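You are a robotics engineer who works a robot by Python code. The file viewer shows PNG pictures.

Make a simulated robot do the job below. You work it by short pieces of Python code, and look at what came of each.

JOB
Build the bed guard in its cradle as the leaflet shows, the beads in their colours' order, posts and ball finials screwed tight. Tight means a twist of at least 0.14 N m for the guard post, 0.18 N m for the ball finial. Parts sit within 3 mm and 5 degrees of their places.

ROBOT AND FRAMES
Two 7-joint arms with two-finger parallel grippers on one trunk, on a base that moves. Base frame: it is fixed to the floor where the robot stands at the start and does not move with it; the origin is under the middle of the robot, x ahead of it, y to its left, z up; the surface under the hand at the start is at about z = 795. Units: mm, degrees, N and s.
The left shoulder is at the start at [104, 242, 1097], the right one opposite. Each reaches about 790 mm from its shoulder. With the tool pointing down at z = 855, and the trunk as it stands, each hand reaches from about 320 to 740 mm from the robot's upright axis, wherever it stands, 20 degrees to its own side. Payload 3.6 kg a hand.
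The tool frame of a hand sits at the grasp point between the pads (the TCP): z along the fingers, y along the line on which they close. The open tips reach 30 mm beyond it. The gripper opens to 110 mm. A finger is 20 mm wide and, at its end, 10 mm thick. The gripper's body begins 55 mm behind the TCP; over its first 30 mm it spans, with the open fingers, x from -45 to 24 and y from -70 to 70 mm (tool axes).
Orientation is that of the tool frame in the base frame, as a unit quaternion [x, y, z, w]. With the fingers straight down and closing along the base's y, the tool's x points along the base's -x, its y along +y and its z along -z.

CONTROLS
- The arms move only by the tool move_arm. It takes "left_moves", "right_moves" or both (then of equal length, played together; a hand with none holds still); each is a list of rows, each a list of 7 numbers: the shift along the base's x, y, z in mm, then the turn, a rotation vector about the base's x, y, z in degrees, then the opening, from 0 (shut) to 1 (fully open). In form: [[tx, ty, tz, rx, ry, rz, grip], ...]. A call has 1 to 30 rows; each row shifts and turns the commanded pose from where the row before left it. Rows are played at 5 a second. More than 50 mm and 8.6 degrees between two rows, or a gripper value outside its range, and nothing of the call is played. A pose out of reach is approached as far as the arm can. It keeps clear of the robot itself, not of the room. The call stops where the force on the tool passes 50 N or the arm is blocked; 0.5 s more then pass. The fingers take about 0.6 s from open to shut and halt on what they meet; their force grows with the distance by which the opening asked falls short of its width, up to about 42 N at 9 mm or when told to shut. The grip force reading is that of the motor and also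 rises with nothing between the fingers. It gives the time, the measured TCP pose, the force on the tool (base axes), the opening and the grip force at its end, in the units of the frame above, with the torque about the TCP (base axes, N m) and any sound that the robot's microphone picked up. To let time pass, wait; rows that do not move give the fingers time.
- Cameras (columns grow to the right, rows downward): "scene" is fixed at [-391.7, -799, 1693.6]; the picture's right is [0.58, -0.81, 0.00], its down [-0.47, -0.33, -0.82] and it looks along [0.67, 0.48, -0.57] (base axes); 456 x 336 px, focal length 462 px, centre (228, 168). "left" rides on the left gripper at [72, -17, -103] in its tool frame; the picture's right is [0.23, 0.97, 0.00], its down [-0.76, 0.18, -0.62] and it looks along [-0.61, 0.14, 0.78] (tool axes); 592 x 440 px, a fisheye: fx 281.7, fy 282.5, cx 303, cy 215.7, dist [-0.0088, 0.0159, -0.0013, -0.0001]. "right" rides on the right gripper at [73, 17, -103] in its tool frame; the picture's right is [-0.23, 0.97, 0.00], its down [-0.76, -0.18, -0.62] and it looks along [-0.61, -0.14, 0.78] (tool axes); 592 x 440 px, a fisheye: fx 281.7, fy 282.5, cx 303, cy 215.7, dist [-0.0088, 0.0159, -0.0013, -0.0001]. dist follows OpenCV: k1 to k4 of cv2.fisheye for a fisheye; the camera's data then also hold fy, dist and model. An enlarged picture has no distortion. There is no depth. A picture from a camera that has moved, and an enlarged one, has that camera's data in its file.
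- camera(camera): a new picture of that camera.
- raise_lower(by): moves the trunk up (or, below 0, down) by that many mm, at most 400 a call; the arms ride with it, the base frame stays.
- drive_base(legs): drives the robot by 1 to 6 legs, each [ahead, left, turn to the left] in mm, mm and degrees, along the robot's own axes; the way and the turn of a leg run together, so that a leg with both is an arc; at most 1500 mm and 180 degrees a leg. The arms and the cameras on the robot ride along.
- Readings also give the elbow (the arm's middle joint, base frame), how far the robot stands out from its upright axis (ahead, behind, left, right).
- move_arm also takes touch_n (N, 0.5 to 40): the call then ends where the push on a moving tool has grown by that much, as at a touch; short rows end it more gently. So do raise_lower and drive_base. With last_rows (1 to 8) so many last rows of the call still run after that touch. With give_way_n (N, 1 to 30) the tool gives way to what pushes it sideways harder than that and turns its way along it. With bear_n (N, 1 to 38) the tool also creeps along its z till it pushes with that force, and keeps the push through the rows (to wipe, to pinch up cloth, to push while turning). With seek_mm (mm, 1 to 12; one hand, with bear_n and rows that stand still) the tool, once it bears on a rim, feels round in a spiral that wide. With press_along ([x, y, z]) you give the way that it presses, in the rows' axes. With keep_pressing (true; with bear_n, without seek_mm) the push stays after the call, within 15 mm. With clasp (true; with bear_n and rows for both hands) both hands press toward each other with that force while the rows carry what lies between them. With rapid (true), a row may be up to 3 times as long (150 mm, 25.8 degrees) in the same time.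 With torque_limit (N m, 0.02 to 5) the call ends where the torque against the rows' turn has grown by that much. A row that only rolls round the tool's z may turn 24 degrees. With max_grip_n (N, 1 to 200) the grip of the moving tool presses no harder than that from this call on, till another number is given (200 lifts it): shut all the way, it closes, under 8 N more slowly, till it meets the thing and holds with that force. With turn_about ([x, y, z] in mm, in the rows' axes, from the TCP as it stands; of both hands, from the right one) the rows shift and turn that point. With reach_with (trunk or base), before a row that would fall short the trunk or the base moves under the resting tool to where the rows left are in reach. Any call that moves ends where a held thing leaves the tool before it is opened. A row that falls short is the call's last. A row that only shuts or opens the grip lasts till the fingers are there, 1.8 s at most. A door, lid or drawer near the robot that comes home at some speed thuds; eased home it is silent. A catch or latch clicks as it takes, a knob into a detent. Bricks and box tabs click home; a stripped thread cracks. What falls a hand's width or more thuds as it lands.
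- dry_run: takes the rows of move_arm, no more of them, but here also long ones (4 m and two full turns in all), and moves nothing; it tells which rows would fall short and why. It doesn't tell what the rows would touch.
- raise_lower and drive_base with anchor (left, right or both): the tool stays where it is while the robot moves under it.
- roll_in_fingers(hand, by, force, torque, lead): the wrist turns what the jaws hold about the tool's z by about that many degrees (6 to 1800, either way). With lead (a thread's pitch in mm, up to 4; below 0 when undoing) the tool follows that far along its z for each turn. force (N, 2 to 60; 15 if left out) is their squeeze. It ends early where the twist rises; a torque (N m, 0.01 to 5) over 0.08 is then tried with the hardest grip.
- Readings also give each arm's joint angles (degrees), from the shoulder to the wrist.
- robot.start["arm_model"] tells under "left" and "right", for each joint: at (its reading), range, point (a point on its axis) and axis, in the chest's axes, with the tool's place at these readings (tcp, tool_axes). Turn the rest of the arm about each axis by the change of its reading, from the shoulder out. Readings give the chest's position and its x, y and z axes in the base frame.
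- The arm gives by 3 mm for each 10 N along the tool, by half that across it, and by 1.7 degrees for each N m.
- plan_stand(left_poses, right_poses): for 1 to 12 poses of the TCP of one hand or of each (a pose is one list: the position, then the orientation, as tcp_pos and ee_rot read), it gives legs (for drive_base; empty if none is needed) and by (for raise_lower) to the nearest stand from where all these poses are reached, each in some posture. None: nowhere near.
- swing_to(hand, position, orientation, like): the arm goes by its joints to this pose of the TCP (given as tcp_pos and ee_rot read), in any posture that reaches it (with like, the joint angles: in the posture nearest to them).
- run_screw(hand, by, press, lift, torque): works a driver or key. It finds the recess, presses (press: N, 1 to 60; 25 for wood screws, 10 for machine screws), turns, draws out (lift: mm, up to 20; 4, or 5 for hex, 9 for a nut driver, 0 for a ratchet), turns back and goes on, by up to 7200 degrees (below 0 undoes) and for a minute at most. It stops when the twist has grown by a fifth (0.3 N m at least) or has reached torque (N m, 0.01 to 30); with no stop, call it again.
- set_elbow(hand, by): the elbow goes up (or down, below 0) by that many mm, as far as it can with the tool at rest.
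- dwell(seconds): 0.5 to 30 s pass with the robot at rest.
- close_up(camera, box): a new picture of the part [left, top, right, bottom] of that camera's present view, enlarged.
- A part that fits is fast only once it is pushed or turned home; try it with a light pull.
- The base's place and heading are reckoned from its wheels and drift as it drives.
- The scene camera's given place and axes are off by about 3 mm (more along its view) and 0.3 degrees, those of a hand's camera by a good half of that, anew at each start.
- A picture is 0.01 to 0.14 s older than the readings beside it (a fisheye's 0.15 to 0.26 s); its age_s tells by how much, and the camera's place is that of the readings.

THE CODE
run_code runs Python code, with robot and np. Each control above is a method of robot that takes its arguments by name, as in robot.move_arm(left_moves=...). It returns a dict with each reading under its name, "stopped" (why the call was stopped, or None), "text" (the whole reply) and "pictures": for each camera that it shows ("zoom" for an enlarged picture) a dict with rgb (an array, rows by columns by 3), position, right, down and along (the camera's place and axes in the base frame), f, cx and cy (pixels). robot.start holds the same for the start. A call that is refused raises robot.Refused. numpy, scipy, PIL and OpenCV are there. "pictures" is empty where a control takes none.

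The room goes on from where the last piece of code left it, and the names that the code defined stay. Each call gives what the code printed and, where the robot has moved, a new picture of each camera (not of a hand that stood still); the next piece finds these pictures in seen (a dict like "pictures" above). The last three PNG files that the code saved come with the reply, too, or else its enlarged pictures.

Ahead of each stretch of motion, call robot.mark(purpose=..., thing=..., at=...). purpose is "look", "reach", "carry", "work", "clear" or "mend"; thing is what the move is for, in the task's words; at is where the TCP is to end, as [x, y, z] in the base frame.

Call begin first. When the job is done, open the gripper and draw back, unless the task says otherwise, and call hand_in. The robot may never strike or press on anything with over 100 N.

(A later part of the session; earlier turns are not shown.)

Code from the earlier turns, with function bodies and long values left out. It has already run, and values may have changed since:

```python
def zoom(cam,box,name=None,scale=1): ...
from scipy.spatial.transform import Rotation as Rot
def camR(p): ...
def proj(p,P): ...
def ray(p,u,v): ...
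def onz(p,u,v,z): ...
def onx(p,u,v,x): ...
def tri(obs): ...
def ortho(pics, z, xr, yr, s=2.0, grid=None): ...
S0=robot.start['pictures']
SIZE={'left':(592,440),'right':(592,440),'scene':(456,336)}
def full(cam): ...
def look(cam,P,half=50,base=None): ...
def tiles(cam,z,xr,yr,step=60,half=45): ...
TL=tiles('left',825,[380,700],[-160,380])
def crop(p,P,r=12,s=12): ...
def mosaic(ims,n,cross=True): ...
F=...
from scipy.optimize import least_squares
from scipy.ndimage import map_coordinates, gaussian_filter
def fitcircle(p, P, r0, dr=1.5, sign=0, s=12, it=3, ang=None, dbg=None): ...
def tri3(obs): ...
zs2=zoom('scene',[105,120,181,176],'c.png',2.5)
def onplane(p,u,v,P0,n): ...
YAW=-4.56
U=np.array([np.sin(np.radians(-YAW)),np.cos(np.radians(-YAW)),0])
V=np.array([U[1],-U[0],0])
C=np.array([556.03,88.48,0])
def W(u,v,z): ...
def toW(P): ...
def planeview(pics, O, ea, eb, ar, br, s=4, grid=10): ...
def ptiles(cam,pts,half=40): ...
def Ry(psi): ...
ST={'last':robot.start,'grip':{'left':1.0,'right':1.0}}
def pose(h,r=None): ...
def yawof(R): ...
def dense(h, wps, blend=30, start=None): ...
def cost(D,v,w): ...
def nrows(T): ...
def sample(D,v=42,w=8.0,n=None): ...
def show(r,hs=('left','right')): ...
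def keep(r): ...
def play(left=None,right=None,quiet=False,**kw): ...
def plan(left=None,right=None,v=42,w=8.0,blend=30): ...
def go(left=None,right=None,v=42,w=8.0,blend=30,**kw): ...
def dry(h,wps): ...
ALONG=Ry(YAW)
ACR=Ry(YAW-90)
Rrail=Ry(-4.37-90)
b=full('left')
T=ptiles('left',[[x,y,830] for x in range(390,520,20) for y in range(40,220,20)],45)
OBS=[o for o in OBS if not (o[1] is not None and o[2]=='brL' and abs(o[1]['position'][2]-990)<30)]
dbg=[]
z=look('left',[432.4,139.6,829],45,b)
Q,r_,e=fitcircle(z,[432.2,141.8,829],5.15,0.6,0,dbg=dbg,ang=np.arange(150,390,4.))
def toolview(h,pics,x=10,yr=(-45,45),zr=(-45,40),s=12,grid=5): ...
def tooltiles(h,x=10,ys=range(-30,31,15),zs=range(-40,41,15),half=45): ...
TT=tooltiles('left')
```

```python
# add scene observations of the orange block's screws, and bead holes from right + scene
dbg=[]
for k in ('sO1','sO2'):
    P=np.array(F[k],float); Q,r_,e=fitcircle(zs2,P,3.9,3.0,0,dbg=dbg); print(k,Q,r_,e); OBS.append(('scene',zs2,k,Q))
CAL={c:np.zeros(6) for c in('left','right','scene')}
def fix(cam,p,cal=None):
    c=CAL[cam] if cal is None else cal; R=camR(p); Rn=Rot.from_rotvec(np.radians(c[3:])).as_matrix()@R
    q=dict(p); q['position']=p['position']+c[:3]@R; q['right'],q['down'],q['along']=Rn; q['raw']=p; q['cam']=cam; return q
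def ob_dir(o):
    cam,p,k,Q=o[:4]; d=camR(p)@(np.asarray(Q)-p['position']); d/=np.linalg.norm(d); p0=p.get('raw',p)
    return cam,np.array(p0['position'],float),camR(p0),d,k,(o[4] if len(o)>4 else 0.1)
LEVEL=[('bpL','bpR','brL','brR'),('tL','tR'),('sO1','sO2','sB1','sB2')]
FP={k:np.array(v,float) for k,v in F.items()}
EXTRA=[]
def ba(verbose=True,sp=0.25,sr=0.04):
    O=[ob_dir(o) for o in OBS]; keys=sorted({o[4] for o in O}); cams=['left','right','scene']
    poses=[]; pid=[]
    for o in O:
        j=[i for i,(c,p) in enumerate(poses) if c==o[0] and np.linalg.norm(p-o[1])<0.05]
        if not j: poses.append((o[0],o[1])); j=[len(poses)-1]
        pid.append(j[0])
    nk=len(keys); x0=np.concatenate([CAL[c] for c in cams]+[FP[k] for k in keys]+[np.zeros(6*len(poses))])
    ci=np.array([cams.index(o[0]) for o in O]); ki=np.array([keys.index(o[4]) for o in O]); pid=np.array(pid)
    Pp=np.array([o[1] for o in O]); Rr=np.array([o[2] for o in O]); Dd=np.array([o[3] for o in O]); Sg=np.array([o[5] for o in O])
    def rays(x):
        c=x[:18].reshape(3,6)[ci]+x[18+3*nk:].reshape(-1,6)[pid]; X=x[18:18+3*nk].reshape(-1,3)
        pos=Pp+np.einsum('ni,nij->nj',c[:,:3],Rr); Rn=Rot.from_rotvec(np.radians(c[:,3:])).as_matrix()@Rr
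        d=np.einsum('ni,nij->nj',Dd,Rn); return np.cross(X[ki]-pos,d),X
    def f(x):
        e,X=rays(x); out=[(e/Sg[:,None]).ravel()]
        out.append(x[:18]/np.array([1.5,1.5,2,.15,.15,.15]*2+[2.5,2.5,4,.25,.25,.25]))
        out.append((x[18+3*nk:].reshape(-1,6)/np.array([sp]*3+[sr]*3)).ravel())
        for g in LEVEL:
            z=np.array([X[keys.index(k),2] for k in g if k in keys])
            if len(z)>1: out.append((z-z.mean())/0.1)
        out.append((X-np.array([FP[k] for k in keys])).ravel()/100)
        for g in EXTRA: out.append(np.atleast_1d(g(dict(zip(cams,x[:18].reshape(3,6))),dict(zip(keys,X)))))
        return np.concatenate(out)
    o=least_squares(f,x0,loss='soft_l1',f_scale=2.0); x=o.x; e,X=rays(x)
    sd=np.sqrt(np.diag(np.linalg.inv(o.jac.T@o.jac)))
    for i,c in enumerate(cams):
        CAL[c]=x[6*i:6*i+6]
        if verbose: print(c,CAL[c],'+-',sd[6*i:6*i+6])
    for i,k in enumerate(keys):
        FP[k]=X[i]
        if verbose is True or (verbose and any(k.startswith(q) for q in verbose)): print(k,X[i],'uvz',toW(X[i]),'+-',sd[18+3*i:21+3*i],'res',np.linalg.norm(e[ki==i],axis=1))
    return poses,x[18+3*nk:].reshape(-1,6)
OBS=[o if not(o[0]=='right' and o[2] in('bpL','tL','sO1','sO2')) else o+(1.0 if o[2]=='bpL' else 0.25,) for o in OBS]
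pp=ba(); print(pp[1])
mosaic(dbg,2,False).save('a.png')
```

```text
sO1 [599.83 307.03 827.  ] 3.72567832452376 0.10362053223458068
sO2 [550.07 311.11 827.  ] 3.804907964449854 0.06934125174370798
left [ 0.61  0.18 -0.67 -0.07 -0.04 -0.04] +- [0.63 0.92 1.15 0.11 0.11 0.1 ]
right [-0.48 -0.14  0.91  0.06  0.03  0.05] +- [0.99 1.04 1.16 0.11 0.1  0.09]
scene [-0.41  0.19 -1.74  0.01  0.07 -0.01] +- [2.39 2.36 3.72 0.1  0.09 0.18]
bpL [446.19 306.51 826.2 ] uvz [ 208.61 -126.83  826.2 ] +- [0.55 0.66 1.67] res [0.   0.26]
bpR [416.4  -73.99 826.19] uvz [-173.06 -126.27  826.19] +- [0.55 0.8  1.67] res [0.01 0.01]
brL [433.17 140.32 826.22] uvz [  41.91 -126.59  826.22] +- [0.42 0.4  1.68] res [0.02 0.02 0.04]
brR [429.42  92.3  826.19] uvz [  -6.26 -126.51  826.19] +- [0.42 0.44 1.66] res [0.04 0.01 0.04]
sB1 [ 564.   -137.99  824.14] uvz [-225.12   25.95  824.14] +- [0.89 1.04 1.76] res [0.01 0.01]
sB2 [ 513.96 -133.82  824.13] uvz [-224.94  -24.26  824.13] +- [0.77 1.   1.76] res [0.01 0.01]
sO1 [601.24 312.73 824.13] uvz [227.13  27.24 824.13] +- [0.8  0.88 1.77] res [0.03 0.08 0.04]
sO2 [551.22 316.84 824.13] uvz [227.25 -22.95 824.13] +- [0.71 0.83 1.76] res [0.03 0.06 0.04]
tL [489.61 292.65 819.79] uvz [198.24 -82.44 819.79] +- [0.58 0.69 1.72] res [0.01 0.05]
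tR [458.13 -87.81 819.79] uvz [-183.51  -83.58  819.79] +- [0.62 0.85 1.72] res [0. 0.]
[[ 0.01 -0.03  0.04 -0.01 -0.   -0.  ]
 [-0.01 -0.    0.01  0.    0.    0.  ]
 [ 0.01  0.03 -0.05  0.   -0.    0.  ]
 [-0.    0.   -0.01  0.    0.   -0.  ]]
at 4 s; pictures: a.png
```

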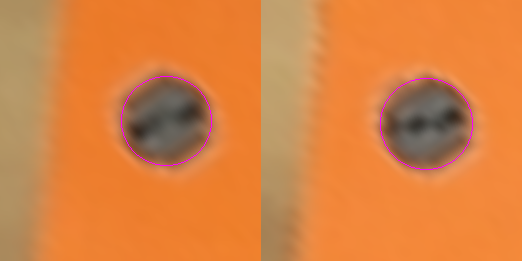

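```python
EXTRA.append(lambda c,X:[(np.linalg.norm(X['bpL']-X['bpR'])-380)/0.3,(np.linalg.norm(X['sO1']-X['sB1'])-450)/0.3])
pp=ba()
def setframe():
    global C,U,V,YAW,ALONG,ACR
    a=(FP['sO1']+FP['sO2'])/2; b_=(FP['sB1']+FP['sB2'])/2; C=(a+b_)/2; C[2]=0; d=a-b_
    YAW=-np.degrees(np.arctan2(d[0],d[1])); U=np.array([np.sin(np.radians(-YAW)),np.cos(np.radians(-YAW)),0]); V=np.array([U[1],-U[0],0])
    ALONG=Ry(YAW); ACR=Ry(YAW-90); print('C',C,'YAW',YAW)
setframe()
rc=(FP['brL']+FP['brR'])/2; d=FP['bpL']-FP['bpR']; ry=-np.degrees(np.arctan2(d[0],d[1])); print(rc,ry)
Rrail=Ry(ry-90)
robot.mark(purpose='reach',thing='bottom rail',at=[rc[0],rc[1],842])
r=go(left=[([rc[0]-0.3,rc[1],872],Rrail,30),([rc[0]-0.3,rc[1],842],Rrail,30)],v=8,touch_n=8)
```

```text
left [ 0.48  0.59 -0.46 -0.07 -0.04 -0.05] +- [0.62 0.89 1.15 0.1  0.11 0.1 ]
right [ 0.71 -0.26  1.1   0.07  0.    0.04] +- [0.59 1.04 1.16 0.11 0.09 0.09]
scene [-0.33 -0.09 -0.43 -0.01  0.09 -0.04] +- [2.38 2.35 3.54 0.1  0.09 0.18]
bpL [446.03 305.78 827.77] uvz [ 207.87 -126.93  827.77] +- [0.54 0.49 1.37] res [0.   0.27]
bpR [416.28 -73.06 827.77] uvz [-172.14 -126.47  827.77] +- [0.55 0.51 1.37] res [0.02 0.02]
brL [433.02 140.27 827.81] uvz [  41.84 -126.74  827.81] +- [0.41 0.4  1.37] res [0.06 0.03 0.08]
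brR [429.29  92.52 827.73] uvz [  -6.05 -126.66  827.73] +- [0.42 0.41 1.36] res [0.07 0.01 0.1 ]
sB1 [ 563.11 -136.72  825.86] uvz [-223.92   24.96  825.86] +- [0.71 0.66 1.43] res [0.02 0.01]
sB2 [ 513.32 -132.57  825.84] uvz [-223.74  -25.    825.84] +- [0.66 0.62 1.43] res [0.02 0.02]
sO1 [600.31 311.84 825.86] uvz [226.18  26.39 825.86] +- [0.57 0.7  1.43] res [0.01 0.03 0.01]
sO2 [550.48 315.98 825.84] uvz [226.34 -23.62 825.84] +- [0.55 0.64 1.43] res [0.01 0.04 0.01]
tL [489.22 291.93 821.47] uvz [197.5  -82.78 821.47] +- [0.53 0.54 1.4 ] res [0.   0.03]
tR [457.79 -86.8  821.46] uvz [-182.53  -83.99  821.46] +- [0.59 0.55 1.39] res [0.01 0.01]
C [556.81  89.63   0.  ] YAW -4.738868516801957
[431.15 116.39 827.77] -4.490231751137896
STOPPED: stopped in row 6 (left hand): the force on the tool changed by as much as was asked; the commanded pose now lies on the row's line, as far along as the tool got
left t=5.8 pos [431.1 117.7 859. ] uvz [  17.58 -127.59  859.  ] yaw -94.13 tilt(u,v) [-0.08  0.08] w 30.1 gf 0.1 F [0.2, 0.5, 2.7] T [0.01, 0.03, 0.0] J [84.1, 34.9, -77.5, 119.6, 118.7, -122.1, 29.8]
   {"left joints allow a turn about the tool's z of": [220.0, -150.0], 'stopped in row 6 (left hand)': "the force on the tool changed by as much as was asked; the commanded pose now lies on the row's line, as far along as the tool got"}
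at 6 s; pictures: scene, left
```

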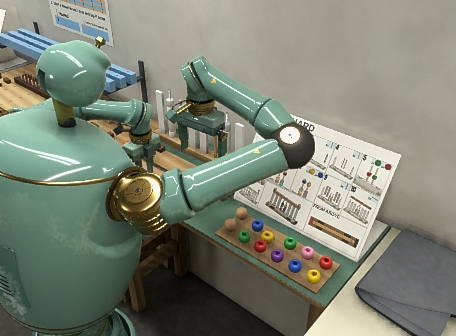

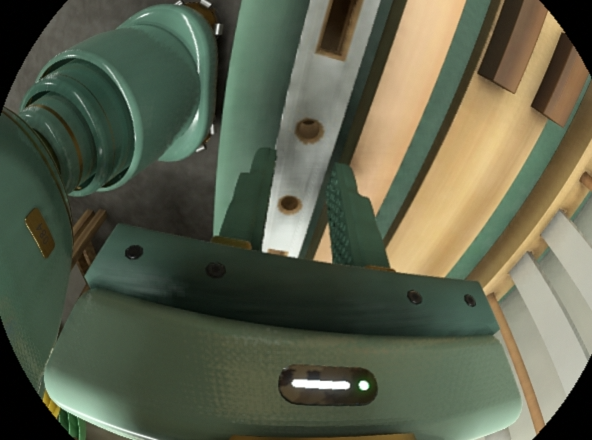

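```python
TT=[fix('left',p) for p in tooltiles('left')]; toolview('left',TT).save('a.png')
z=zoom('left',[240,120,380,260],'b.png',2)
T=[fix('left',p) for p in ptiles('left',[[x,y,830] for x in range(390,520,20) for y in range(80,200,20)],45)]
ortho(T,830,[390,490],[70,200],9,5).save('c.png')
```

```text
at 6 s; pictures: a.png, b.png, c.png
```

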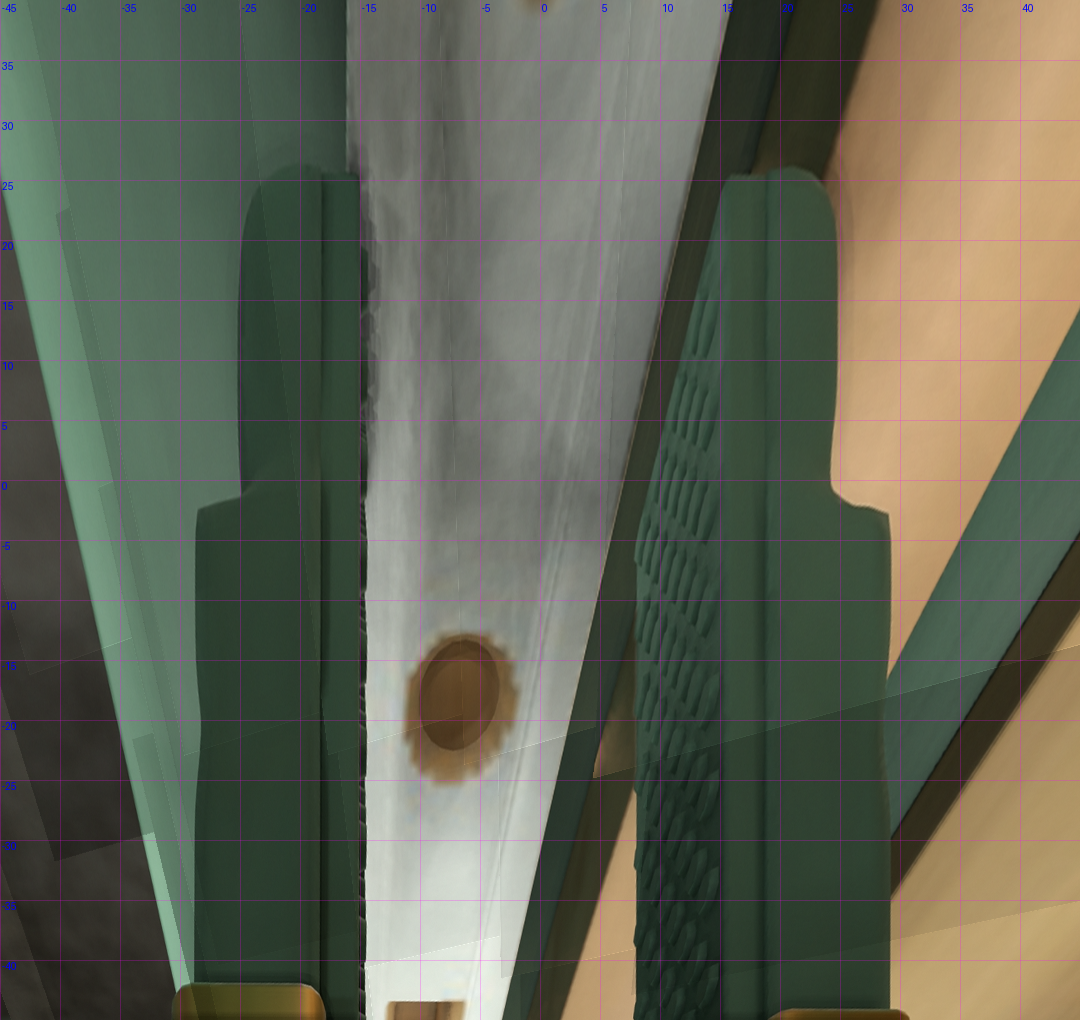

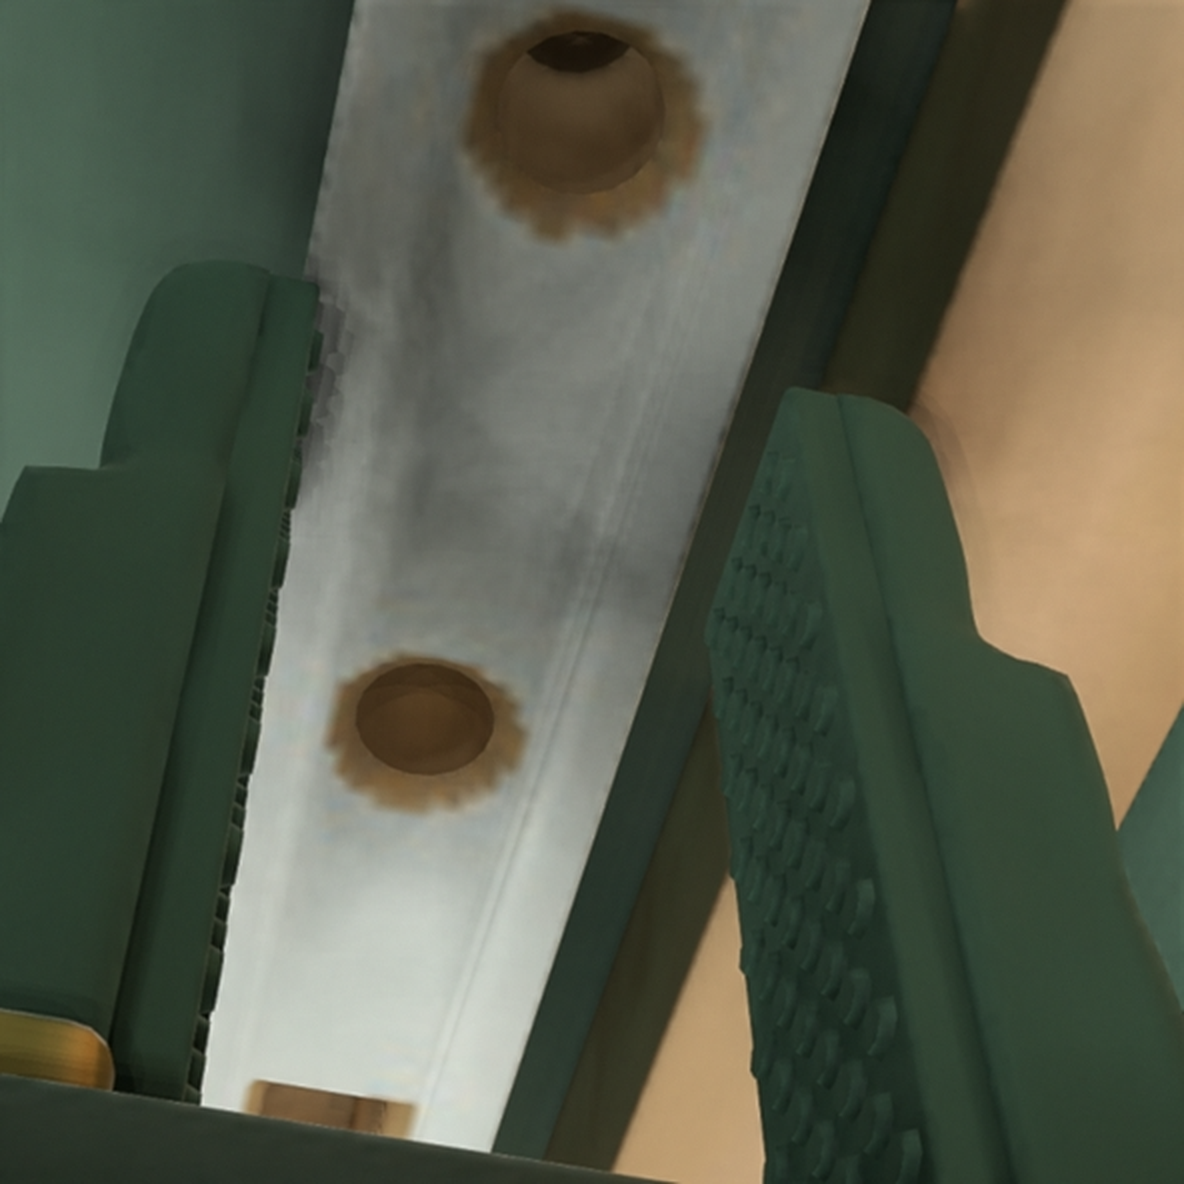

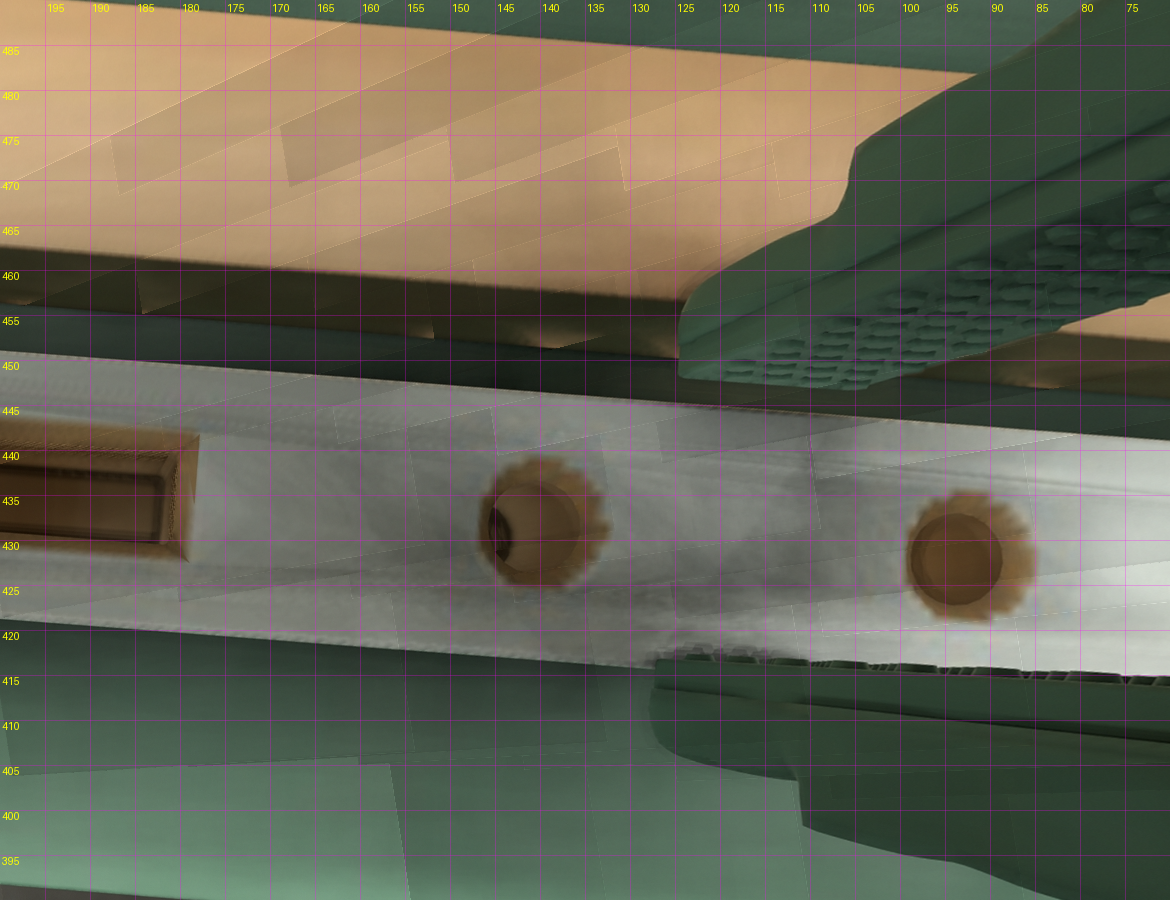

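```python
def camintool(h,p,r=None):
    P,R=pose(h,r); return R.inv().apply(p['position']-P), R.inv().apply(p['along']), p.get('age_s')
b=full('left'); print(camintool('left',b)); print(camintool('left',seen['left'])); print(camintool('left',S0['left'],robot.start))
print(ST['last']['text'])
r=robot.camera(camera='left'); print(r['text'])
dbg=[]
for k,ang in (('brL',np.arange(150,390,4.)),('brR',None)):
    z=look('left',FP[k],45,b); Q,r_,e=fitcircle(z,FP[k]+[-1,0.5,0],5.15,1.0,0,dbg=dbg,ang=ang); print(k,Q,r_,e,FP[k])
mosaic(dbg,2,False).save('a.png')
```

```text
(array([  72.62,  -16.84, -104.02]), array([-0.61,  0.14,  0.78]), 0.168)
(array([  72.62,  -16.84, -104.02]), array([-0.61,  0.14,  0.78]), 0.168)
(array([  72.45,  -17.46, -105.16]), array([-0.61,  0.14,  0.78]), 0.172)
time_s: 5.8
left_tcp_pos: [431.1, 117.7, 859.0]
left_ee_rot: [0.732, 0.681, 0.0, 0.001]
left_ft_force: [0.2, 0.5, 2.7]
left_torque: [0.01, 0.03, 0.0]
left_gripper_width: 30.1
left_finger_force: 0.1
left_joint angles: [84.1, 34.9, -77.5, 119.6, 118.7, -122.1, 29.8]
left_elbow: [363.3, 397.5, 1015.3]
right_tcp_pos: [375.5, -166.5, 1071.6]
right_ee_rot: [0.0, 1.0, 0.0, -0.001]
right_ft_force: [-0.5, -0.6, -1.0]
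right_torque: [0.0, -0.01, 0.0]
right_gripper_width: 110.2
right_finger_force: 0.0
right_joint angles: [127.7, 45.5, -82.0, 125.6, -104.4, 124.2, -139.6]
right_elbow: [320.3, -445.5, 1197.9]
left joints allow a turn about the tool's z of: [220.0, -150.0]
trunk travel left (down, up): [-215.0, 548.0]
robot x, y, heading: [3.0, -0.9, 0.0]
stands out: [490.0, 270.0, 463.0, 510.0]
chest position: [84.2, 0.0, 1101.6]
chest axes: [[0.9722, 0.0, -0.2343], [0.0, 1.0, 0.0001], [0.2343, -0.0001, 0.9722]]
stopped in row 6 (left hand): the force on the tool changed by as much as was asked; the commanded pose now lies on the row's line, as far along as the tool got
taken
brL [431.04 140.01 827.81] 5.169451055016902 0.02357514677021655 [433.02 140.27 827.81]
brR [427.32  92.7  827.73] 5.4119864153445025 0.11237486000254204 [429.29  92.52 827.73]
at 6 s; pictures: a.png
```

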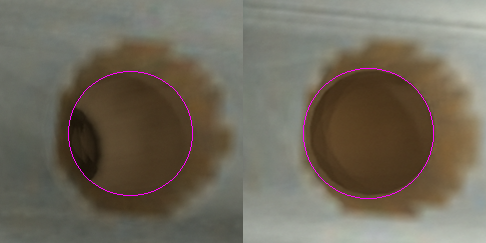

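```python
p,R=pose('left')
robot.mark(purpose='reach',thing='bottom rail',at=[p[0]-1.1,116.4,842])
g=33.5/110
r=play(left=[[-0.6,-0.6,2.0,0,0,-0.3,g],[-0.5,-0.6,0.5,0,0,0,g],[0,0,0,0,0,0,g]],quiet=True)
r=play(left=[[0,0,-3.5,0,0,0,g]]+[[0,0,-4,0,0,0,g]]*4,touch_n=6)
```

```text
left t=8.6 pos [430.3 116.6 841.6] uvz [  16.42 -128.3   841.6 ] yaw -94.78 tilt(u,v) [-0.16  0.01] w 34.0 gf 0.1 F [-0.2, 0.0, 0.8] T [-0.02, 0.02, 0.03] J [81.4, 34.7, -77.9, 119.2, 115.2, -121.0, 28.2]
   {"left joints allow a turn about the tool's z of": [220.0, -150.0]}
at 9 s; pictures: scene, left
```

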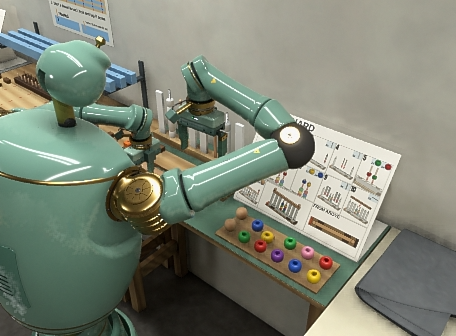

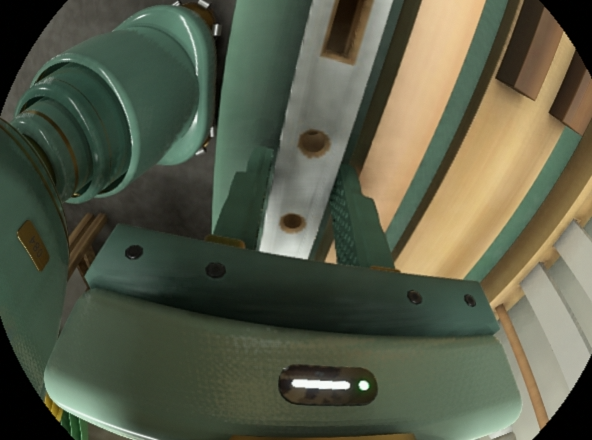

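```python
CT=[]
def still(h,n=1,g=None): return [[0,0,0,0,0,0,ST['grip'][h] if g is None else g/110] for _ in range(n)]
r=play(left=still('left',3,0))
b=full('left'); print(camintool('left',b)); CT.append(camintool('left',b)[0])
dbg=[]
for k,ang in (('brL',np.arange(150,390,4.)),('brR',None)):
    z=look('left',FP[k],45,b); Q,r_,e=fitcircle(z,FP[k]+[-1.5,0,0],5.15,0.8,0,dbg=dbg,ang=ang); print(k,Q,r_,e,FP[k])
mosaic(dbg,2,False).save('a.png')
TT=tooltiles('left'); toolview('left',TT).save('b.png')
```

```text
left t=9.6 pos [430.1 116.1 841.7] uvz [  15.91 -128.46  841.7 ] yaw -94.62 tilt(u,v) [-0.16  0.01] w 29.6 gf 41.6 F [0.3, 0.4, 0.1] T [-0.01, -0.02, 0.02] J [81.5, 34.6, -78.0, 119.2, 115.2, -121.0, 28.3]
   {"left joints allow a turn about the tool's z of": [220.0, -150.0]}
(array([  70.9 ,  -17.88, -103.3 ]), array([-0.61,  0.14,  0.78]), 0.17)
brL [431.39 140.28 827.81] 5.600826466811362 0.32349032957027735 [433.02 140.27 827.81]
brR [426.84  91.29 827.73] 5.288940624127244 0.09773959510626717 [429.29  92.52 827.73]
at 10 s; pictures: scene, left, a.png, b.png
```

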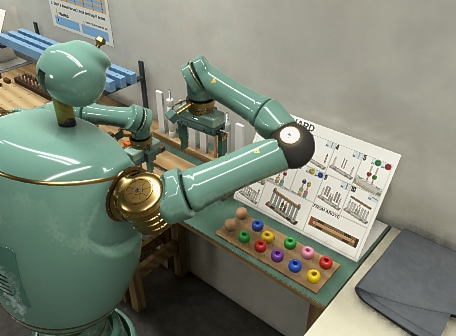

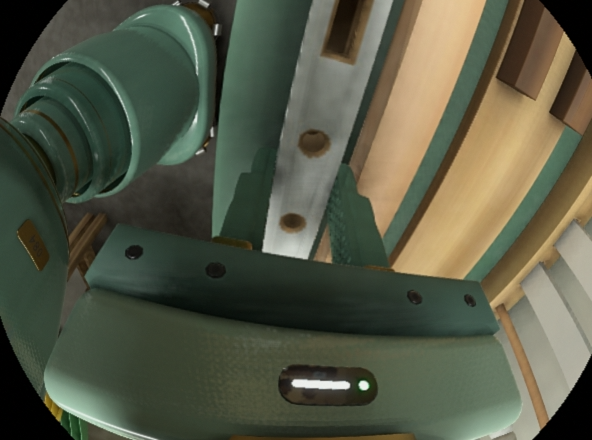

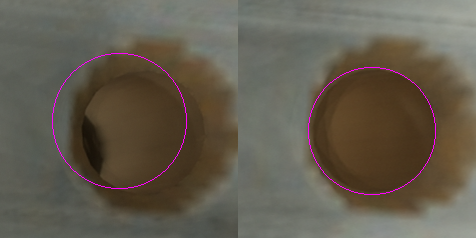

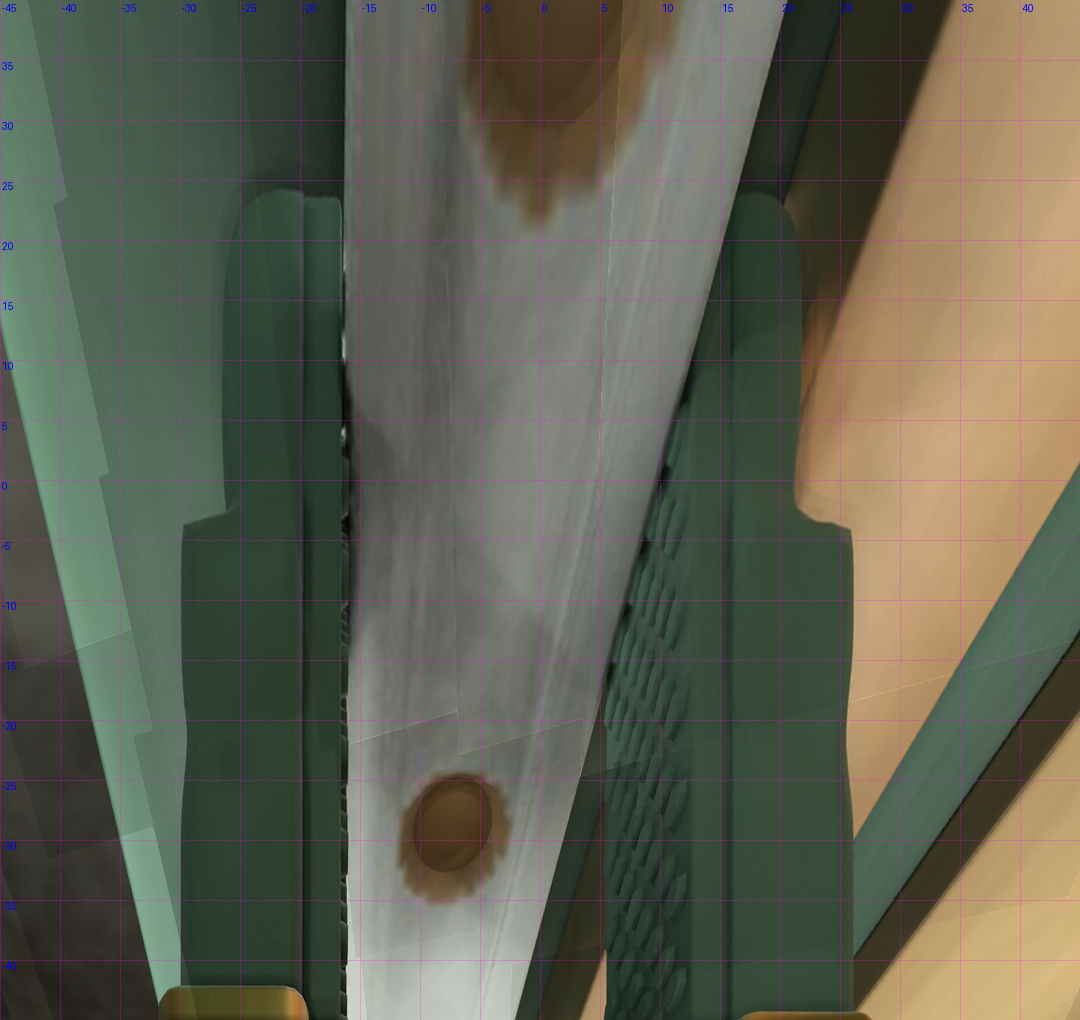

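```python
def camfull(h,p,r=None):
    P,R=pose(h,r); Mt=camR(p)@R.as_matrix()
    return R.inv().apply(p['position']-P),Mt
def nomR(h):
    s=1 if h=='left' else -1
    return camR({'right':[0.23*s,0.97,0],'down':[-0.76,0.18*s,-0.62],'along':[-0.61,0.14*s,0.78]})
for h in('left','right'):
    for p,r_ in((S0[h],robot.start),(full(h),ST['last'])):
        t,M=camfull(h,p,r_); print(h,p['position'],r_[h+'_tcp_pos'],r_[h+'_ee_rot'],t,np.degrees(Rot.from_matrix(M@nomR(h).T).as_rotvec()),np.round(p['along']*100,2))
print(ST['last']['left_ee_rot'], ST['last']['left_joint angles'], ST['last']['chest position'],ST['last']['chest axes'])
print(full('scene')['position'])
```

```text
left [ 306.7  143.9 1194.6] [378.9, 161.5, 1089.3] [-0.001, 1.0, 0.0, -0.001] [  72.45  -17.46 -105.16] [ 0.02  0.15 -0.14] [ 60.65  14.05 -78.25]
left [418.  188.5 944.8] [430.1, 116.1, 841.7] [0.735, 0.678, -0.001, 0.001] [  70.9   -17.88 -103.3 ] [-0.06  0.02 -0.22] [  9.18 -61.83 -78.05]
right [ 305.4 -150.9 1176.2] [376.0, -166.6, 1071.5] [0.0, 1.0, 0.0, -0.001] [  70.81   15.7  -104.56] [-0.01  0.02  0.08] [ 60.57 -14.2  -78.29]
right [ 305.4 -150.6 1176.3] [375.9, -166.3, 1071.5] [0.0, 1.0, 0.0, -0.001] [  70.71   15.7  -104.66] [-0.04  0.02  0.09] [ 60.52 -14.2  -78.33]
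[0.735, 0.678, -0.001, 0.001] [81.5, 34.6, -78.0, 119.2, 115.2, -121.0, 28.3] [84.6, 0.1, 1101.6] [[0.9721, 0.0, -0.2346], [0.0, 1.0, 0.0], [0.2346, 0.0, 0.9721]]
[-391.7 -799.  1693.6]
at 10 s; pictures: none, as the robot has not moved
```

```python
MT={'left':np.array([72.,-17,-103]),'right':np.array([72.6,17,-103])}
MR={h:nomR(h) for h in MT}   # rows: right, down, along in tool axes
def intool(h,p):
    q=dict(p); q['position']=MT[h].copy(); q['right'],q['down'],q['along']=MR[h]; return q
ex,ey,ez=np.eye(3)
def padtiles(h,g):
    b=full(h); bt=intool(h,b); out=[bt]; done=[]
    for y in(-g/2,g/2):
        for x in(-10,10):
            for z in range(-40,31,10):
                uv=proj(bt,[x,y,z])
                if any(np.abs(uv-d).max()<22 for d in done): continue
                done.append(uv); out.append(intool(h,look(h,[x,y,z],45,bt)))
    return out
PADS={'left':[intool('left',p) for p in TL],'right':padtiles('right',110.2)}
GAP={'left':109.7,'right':110.2}
def padviews(h,grid=5):
    P=[intool(h,p) for p in PADS[h]]
    return [planeview(P,[0,s*GAP[h]/2,0],ex,ez,[-16,16],[-45,36],10,grid) for s in(-1,1)]
mosaic(padviews('left')+padviews('right'),4,False).save('a.png')
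```

```text
at 10 s; pictures: a.png
```

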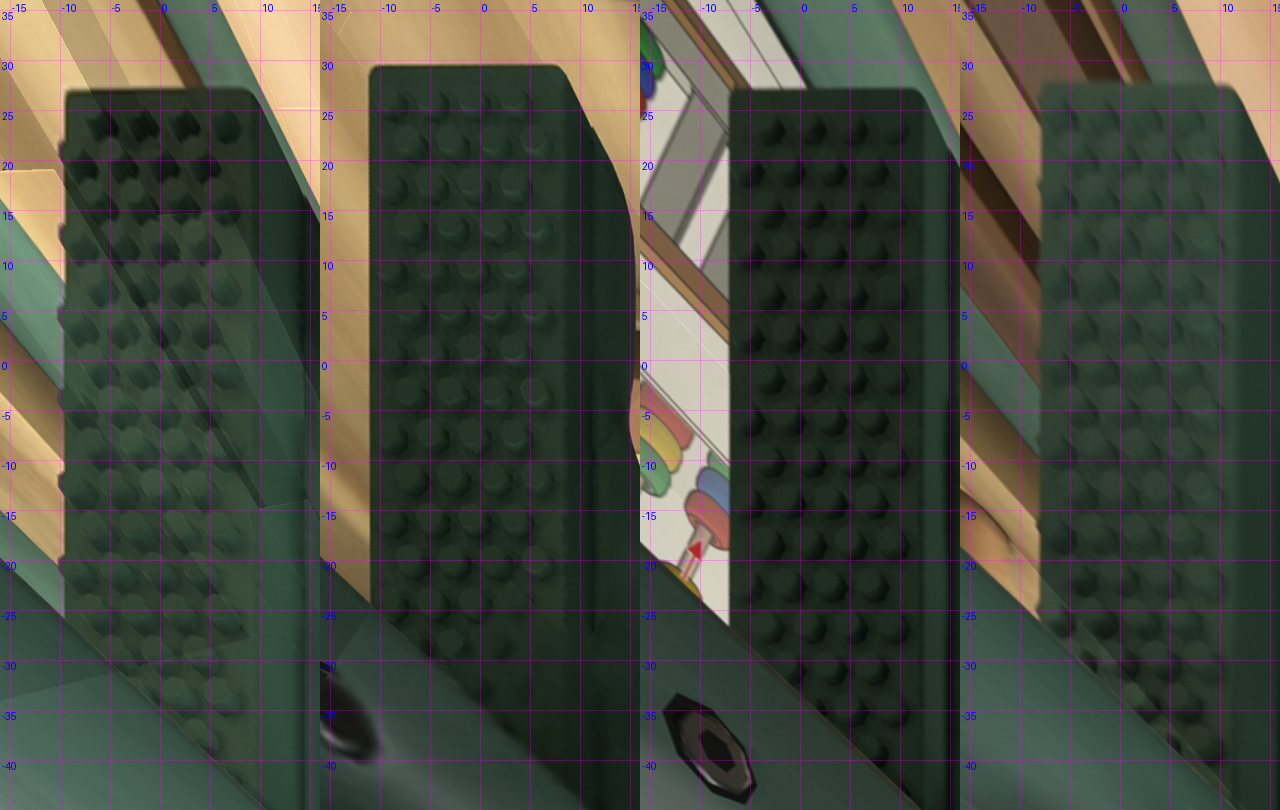

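```python
def edge1d(prof,coords):
    g=np.linalg.norm(np.gradient(gaussian_filter(prof,(1.5,0)),axis=0),axis=1); i=g.argmax(); w=g[max(i-3,0):i+4]**2; return (coords[max(i-3,0):i+4]*w).sum()/w.sum()
guess={'left':[(-9.7,27.2,9.8),(-11.2,29.5,8.7)],'right':[(-7.1,27.2,12.3),(-8.0,27.8,11.8)]}
PE={}
for h in('left','right'):
    vs=[np.asarray(v).astype(float) for v in padviews(h,None)]; xs=-16+(np.arange(320)+.5)/10; zs_=36-(np.arange(810)+.5)/10; E=[]
    for s,v,(gx,gz,nx) in zip((-1,1),vs,guess[h]):
        far=[];tip=[]
        for z in np.arange(-21,25,1.0):
            i=np.argmin(abs(zs_-z)); m=abs(xs-gx)<1.2; far.append((edge1d(v[i-2:i+3,m].mean(0),xs[m]),z))
        for x in np.arange(gx+2,gx+17.5,1.0):
            j=np.argmin(abs(xs-x)); m=abs(zs_-gz)<1.2; tip.append((x,edge1d(v[m,j-2:j+3].mean(1),zs_[m])))
        far=np.array(far);tip=np.array(tip)
        o=least_squares(lambda q:np.maximum(far[:,0]-q[0]-q[1]*far[:,1],-0.12),[gx,0]).x; t=np.polyfit(tip[:,0],tip[:,1],1)
        print(h,s,'far',o,'tip',t)
        for z in(-21,24): E.append(('far',s,np.array([o[0]+o[1]*z,s*GAP[h]/2,z])))
        for x in(gx+2,gx+17): E.append(('tip',s,np.array([x,s*GAP[h]/2,np.polyval(t,x)])))
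    PE[h]=[(k,s,MR[h]@((P-MT[h])/np.linalg.norm(P-MT[h]))) for k,s,P in E]
def padres(h,t,M,w,hh,dy):
    out=[]
    for k,s,d in PE[h]:
        dd=d@M; P=t+dd*(s*(GAP[h]/2+dy)-t[1])/dd[1]; out.append((P[0]+w) if k=='far' else (P[2]-hh))
    return np.array(out)
def f(x):
    out=[]
    for i,h in enumerate(('left','right')):
        c=x[6*i:6*i+6]; out+=[padres(h,MT[h]+c[:3],Rot.from_rotvec(np.radians(c[3:])).as_matrix()@MR[h],x[12],x[13],x[14+i])/0.07,c/np.array([1.7,1.7,1.7,.25,.25,.25])]
    out.append([(x[12]-9.9)/0.15,(x[13]-29.4)/0.4,x[14]/0.25,x[15]/0.25]); return np.concatenate(out)
o=least_squares(f,[0]*12+[9.9,29.4,0,0]); print(o.x,o.cost); print(np.sqrt(np.diag(np.linalg.inv(o.jac.T@o.jac))))
PADFIT=o.x.copy()
```

```text
left -1 far [-9.57  0.  ] tip [ 0.02 27.19]
left 1 far [-11.06  -0.  ] tip [ 0.   29.52]
right -1 far [-7.09 -0.  ] tip [-0.01 27.25]
right 1 far [-7.99  0.  ] tip [ 0.   27.91]
[ 0.36  0.04  0.45 -0.1  -0.17  0.02 -2.23  0.46  1.57  0.04  0.07  0.11  9.89 29.29  0.01  0.14] 4.355073242757414
[0.41 0.19 0.66 0.08 0.07 0.03 0.4  0.19 0.65 0.08 0.07 0.03 0.15 0.38 0.23 0.23]
at 10 s; pictures: none, as the robot has not moved
```

```python
for i,h in enumerate(('left','right')):
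    c=PADFIT[6*i:6*i+6]; MT[h]=MT[h]+c[:3]; MR[h]=Rot.from_rotvec(np.radians(c[3:])).as_matrix()@MR[h]
def repose(h,p,r=None):
    if h=='scene': return p
    P,R=pose(h,r); q=dict(p); q['position']=P+R.apply(MT[h]); q['right'],q['down'],q['along']=MR[h]@R.as_matrix().T; return q
def full(cam):
    return fix(cam,repose(cam,robot.camera(camera=cam)['pictures'][cam]))
def look(cam,P,half=50,base=None):
    p=base or full(cam); u,v=proj(p,P); w,h=SIZE[cam]
    hv=half if cam!='scene' else half*336/456
    u=min(max(u,half),w-half); v=min(max(v,hv),h-hv)
    return fix(cam,repose(cam,robot.close_up(camera=cam,box=[int(round(u-half)),int(round(v-hv)),int(round(u+half)),int(round(v+hv))])['pictures']['zoom']))
OLD=list(OBS); OBS=[]
for o in OLD:
    cam,p,k,Q=o[:4]
    if cam=='scene': OBS.append(o); continue
    if p['position'][2]<1100: continue
    q=repose(cam,p,robot.start); d=camR(p)@(Q-p['position']); OBS.append((cam,q,k,q['position']+d@camR(q))+o[4:])
for c in CAL: CAL[c]=np.zeros(6)
import inspect
PRI=np.array([.3,.3,.5,.07,.07,.05]*2+[2.5,2.5,4,.25,.25,.25])
def ba(verbose=True,sp=0.4,sr=0.1):
    O=[ob_dir(o) for o in OBS]; keys=sorted({o[4] for o in O}); cams=['left','right','scene']
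    poses=[]; pid=[]
    for o in O:
        j=[i for i,(c,p) in enumerate(poses) if c==o[0] and np.linalg.norm(p-o[1])<0.05]
        if not j: poses.append((o[0],o[1])); j=[len(poses)-1]
        pid.append(j[0])
    nk=len(keys); x0=np.concatenate([CAL[c] for c in cams]+[FP[k] for k in keys]+[np.zeros(6*len(poses))])
    ci=np.array([cams.index(o[0]) for o in O]); ki=np.array([keys.index(o[4]) for o in O]); pid=np.array(pid)
    Pp=np.array([o[1] for o in O]); Rr=np.array([o[2] for o in O]); Dd=np.array([o[3] for o in O]); Sg=np.array([o[5] for o in O])
    def rays(x):
        c=x[:18].reshape(3,6)[ci]+x[18+3*nk:].reshape(-1,6)[pid]; X=x[18:18+3*nk].reshape(-1,3)
        pos=Pp+np.einsum('ni,nij->nj',c[:,:3],Rr); Rn=Rot.from_rotvec(np.radians(c[:,3:])).as_matrix()@Rr
        d=np.einsum('ni,nij->nj',Dd,Rn); return np.cross(X[ki]-pos,d),X
    X0=np.array([FP[k] for k in keys])
    def f(x):
        e,X=rays(x); out=[(e/Sg[:,None]).ravel(),x[:18]/PRI,(x[18+3*nk:].reshape(-1,6)/np.array([sp]*3+[sr]*3)).ravel(),(X-X0).ravel()/100]
        for g in LEVEL:
            z=np.array([X[keys.index(k),2] for k in g if k in keys])
            if len(z)>1: out.append((z-z.mean())/0.1)
        for g in EXTRA: out.append(np.atleast_1d(g(dict(zip(cams,x[:18].reshape(3,6))),dict(zip(keys,X)))))
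        return np.concatenate(out)
    o=least_squares(f,x0,loss='soft_l1',f_scale=2.0); x=o.x; e,X=rays(x)
    sd=np.sqrt(np.diag(np.linalg.inv(o.jac.T@o.jac)))
    for i,c in enumerate(cams):
        CAL[c]=x[6*i:6*i+6]
        if verbose: print(c,CAL[c])
    for i,k in enumerate(keys):
        FP[k]=X[i]
        if verbose is True or (verbose and any(k.startswith(q) for q in verbose)): print(k,X[i],'uvz',toW(X[i]),'+-',sd[18+3*i:21+3*i],'res',np.linalg.norm(e[ki==i],axis=1))
    return poses,x[18+3*nk:].reshape(-1,6)
pp=ba(); print(pp[1]); setframe()
b=full('left'); dbg=[]; hp=[]
for k,ang in (('brL',np.arange(150,390,4.)),('brR',None)):
    z=look('left',FP[k],45,b); Q,r_,e=fitcircle(z,FP[k],5.15,0.7,0,dbg=dbg,ang=ang); P,R=pose('left'); print(k,Q,r_,e,R.inv().apply(Q-P)); hp.append(R.inv().apply(Q-P))
mosaic(dbg,2,False).save('a.png')
```

```text
left [ 0.06  0.03 -0.32  0.    0.04 -0.03]
right [-0.04 -0.01  0.37  0.   -0.02  0.02]
scene [-0.31  0.17  0.05  0.05  0.11  0.03]
bpL [445.02 306.56 825.13] uvz [ 206.95 -129.32  825.13] +- [0.81 0.56 0.57] res [0.02 0.2 ]
bpR [416.09 -72.14 825.13] uvz [-172.85 -126.87  825.13] +- [0.67 0.51 0.56] res [0.03 0.03]
brL [432.39 141.08 825.15] uvz [  40.99 -128.24  825.15] +- [0.7  0.48 0.57] res [0.01 0.01]
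brR [428.73  93.25 825.16] uvz [  -6.97 -127.93  825.16] +- [0.68 0.47 0.57] res [0.02 0.02]
sB1 [ 563.18 -135.55  822.79] uvz [-223.88   24.96  822.79] +- [0.74 0.65 0.67] res [0.03 0.03]
sB2 [ 513.37 -131.5   822.78] uvz [-223.96  -25.02  822.78] +- [0.7  0.61 0.66] res [0. 0.]
sO1 [599.51 313.11 822.78] uvz [226.24  24.09 822.78] +- [0.86 0.7  0.66] res [0.03 0.06 0.01]
sO2 [549.64 317.16 822.78] uvz [226.16 -25.93 822.78] +- [0.83 0.68 0.67] res [0.   0.04 0.01]
tL [488.31 292.86 818.63] uvz [196.87 -85.05 818.63] +- [0.81 0.6  0.62] res [0.01 0.09]
tR [457.66 -85.8  818.63] uvz [-183.03  -84.31  818.63] +- [0.69 0.55 0.61] res [0.02 0.02]
[[ 0.11  0.05 -0.2   0.01  0.09 -0.12]
 [-0.06 -0.01  0.23  0.   -0.05  0.09]
 [-0.01  0.    0.    0.01  0.02  0.  ]]
C [556.43  90.81   0.  ] YAW -4.625354565662279
brL [432.31 140.91 825.15] 5.628652692547031 0.37323630166971355 [24.96  0.21 16.48]
brR [428.42  91.46 825.16] 5.260862588808557 0.1825757767758196 [-24.65   0.31  16.61]
at 10 s; pictures: a.png
```

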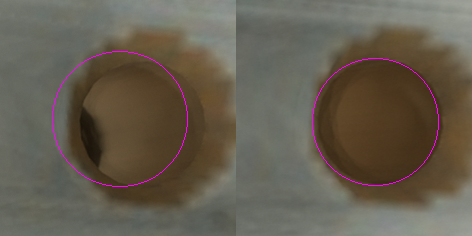

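```python
p,R=pose('left'); tgt=W(0.8,0,875)
robot.mark(purpose='carry',thing='bottom rail',at=list(map(float,W(0.8,0,849))))
m=plan(left=[(p+[0,0,48],None,0),(W(0.8,0,890),ACR,0),(tgt,ACR,0)],v=25,blend=[22,10])
r=play(left=m['left']+still('left',2))
b=full('left')
T=ptiles('left',[W(u,v,823) for u in range(-20,180,20) for v in range(-40,41,20)],45)
planeview(T,W(0,0,822.7),U,V,[200,-40],[-60,60],5,10).save('a.png')
zs=zoom('scene',[110,115,186,171],'b.png',2.5)
```

```text
left t=12.1 pos [555.9  92.1 875.2] uvz [  1.25  -0.63 875.2 ] yaw -94.78 tilt(u,v) [-0.16  0.01] w 29.6 gf 42.2 F [0.1, -0.6, -2.7] T [0.02, 0.01, -0.03] J [87.5, 21.3, -72.6, 86.7, 117.8, -124.6, 10.5]
   {"left joints allow a turn about the tool's z of": [200.0, -200.0]}
at 12 s; pictures: scene, left, a.png, b.png
```

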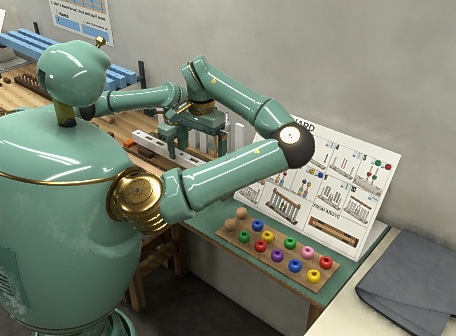

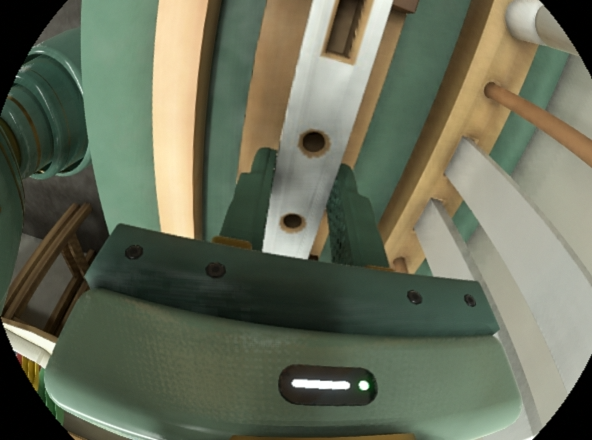

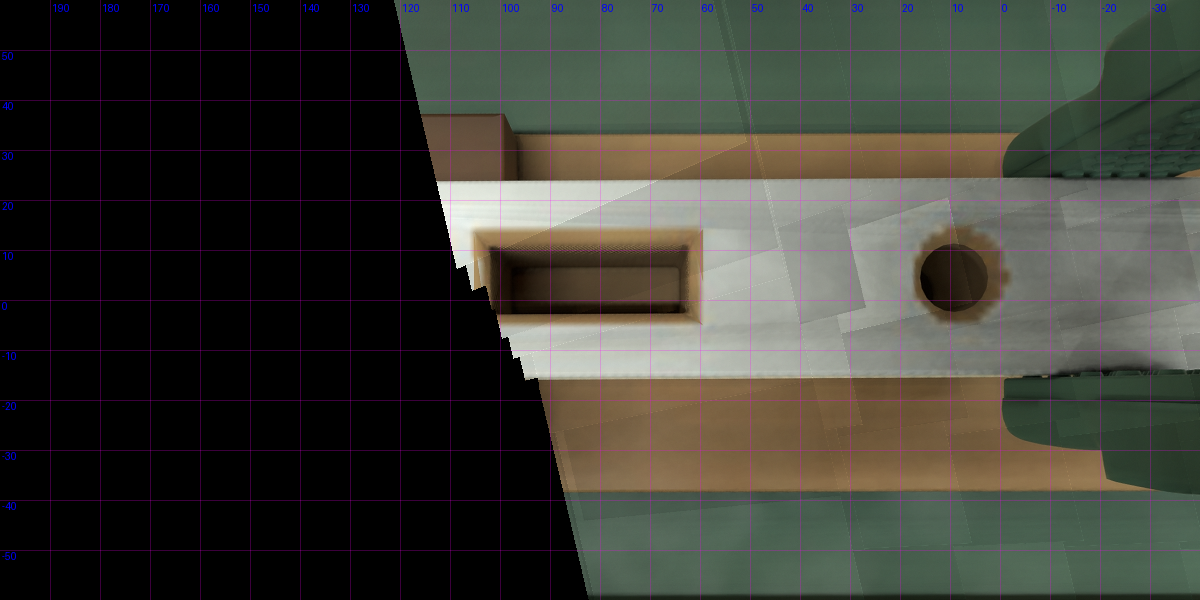

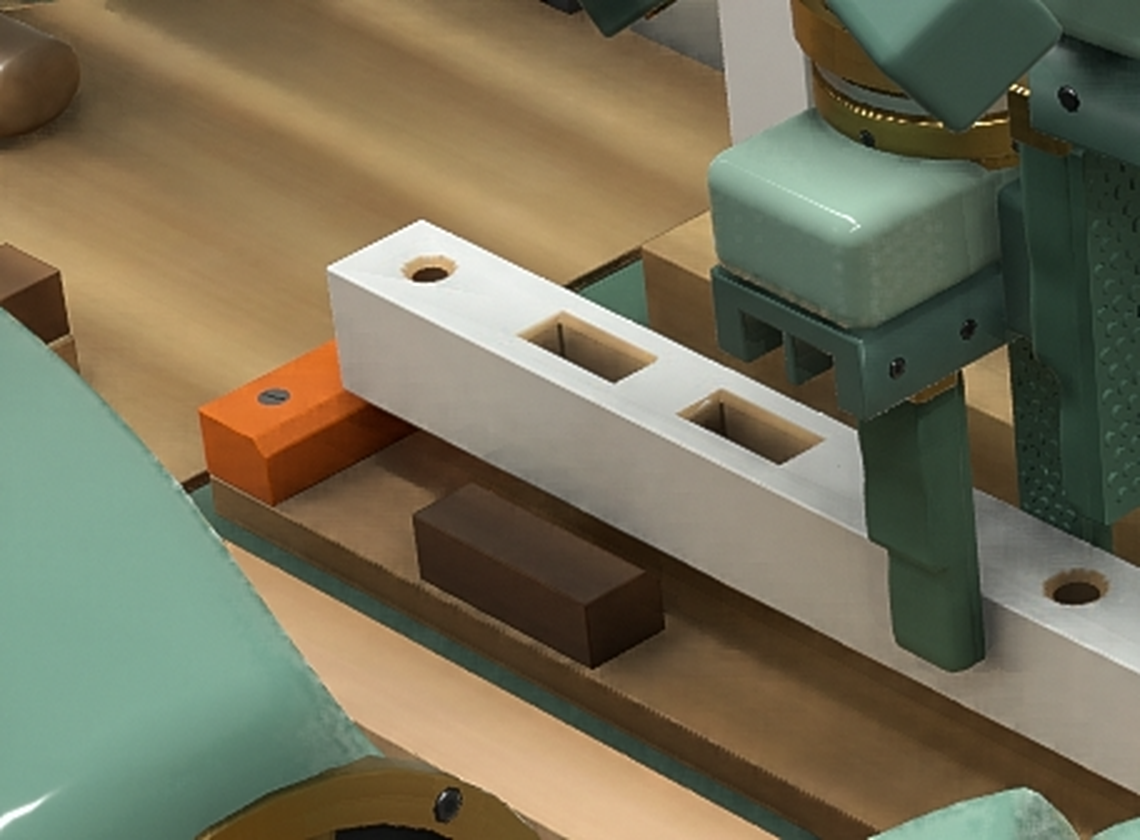

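```python
d=-0.6*U+0.2*V
robot.mark(purpose='carry',thing='bottom rail',at=list(map(float,W(0.8,0,849))))
r=play(left=[[d[0],d[1],-4,0,0,0,0]]+[[0,0,-4,0,0,0,0]]*4+[[0,0,-2,0,0,0,0]]*6,touch_n=9)
```

```text
STOPPED: stopped in row 10 (left hand): the force on the tool changed by as much as was asked; the commanded pose now lies on the row's line, as far along as the tool got
left t=14.5 pos [554.9  90.5 854.1] uvz [ -0.43  -1.5  854.1 ] yaw -94.78 tilt(u,v) [0. 0.] w 29.6 gf 42.3 F [-2.7, 1.4, -0.3] T [-0.01, 0.07, -0.04] J [83.9, 20.6, -71.1, 85.9, 113.8, -124.0, 9.0]
   {"left joints allow a turn about the tool's z of": [200.0, -200.0], 'stopped in row 10 (left hand)': "the force on the tool changed by as much as was asked; the commanded pose now lies on the row's line, as far along as the tool got"}
at 15 s; pictures: scene, left
```

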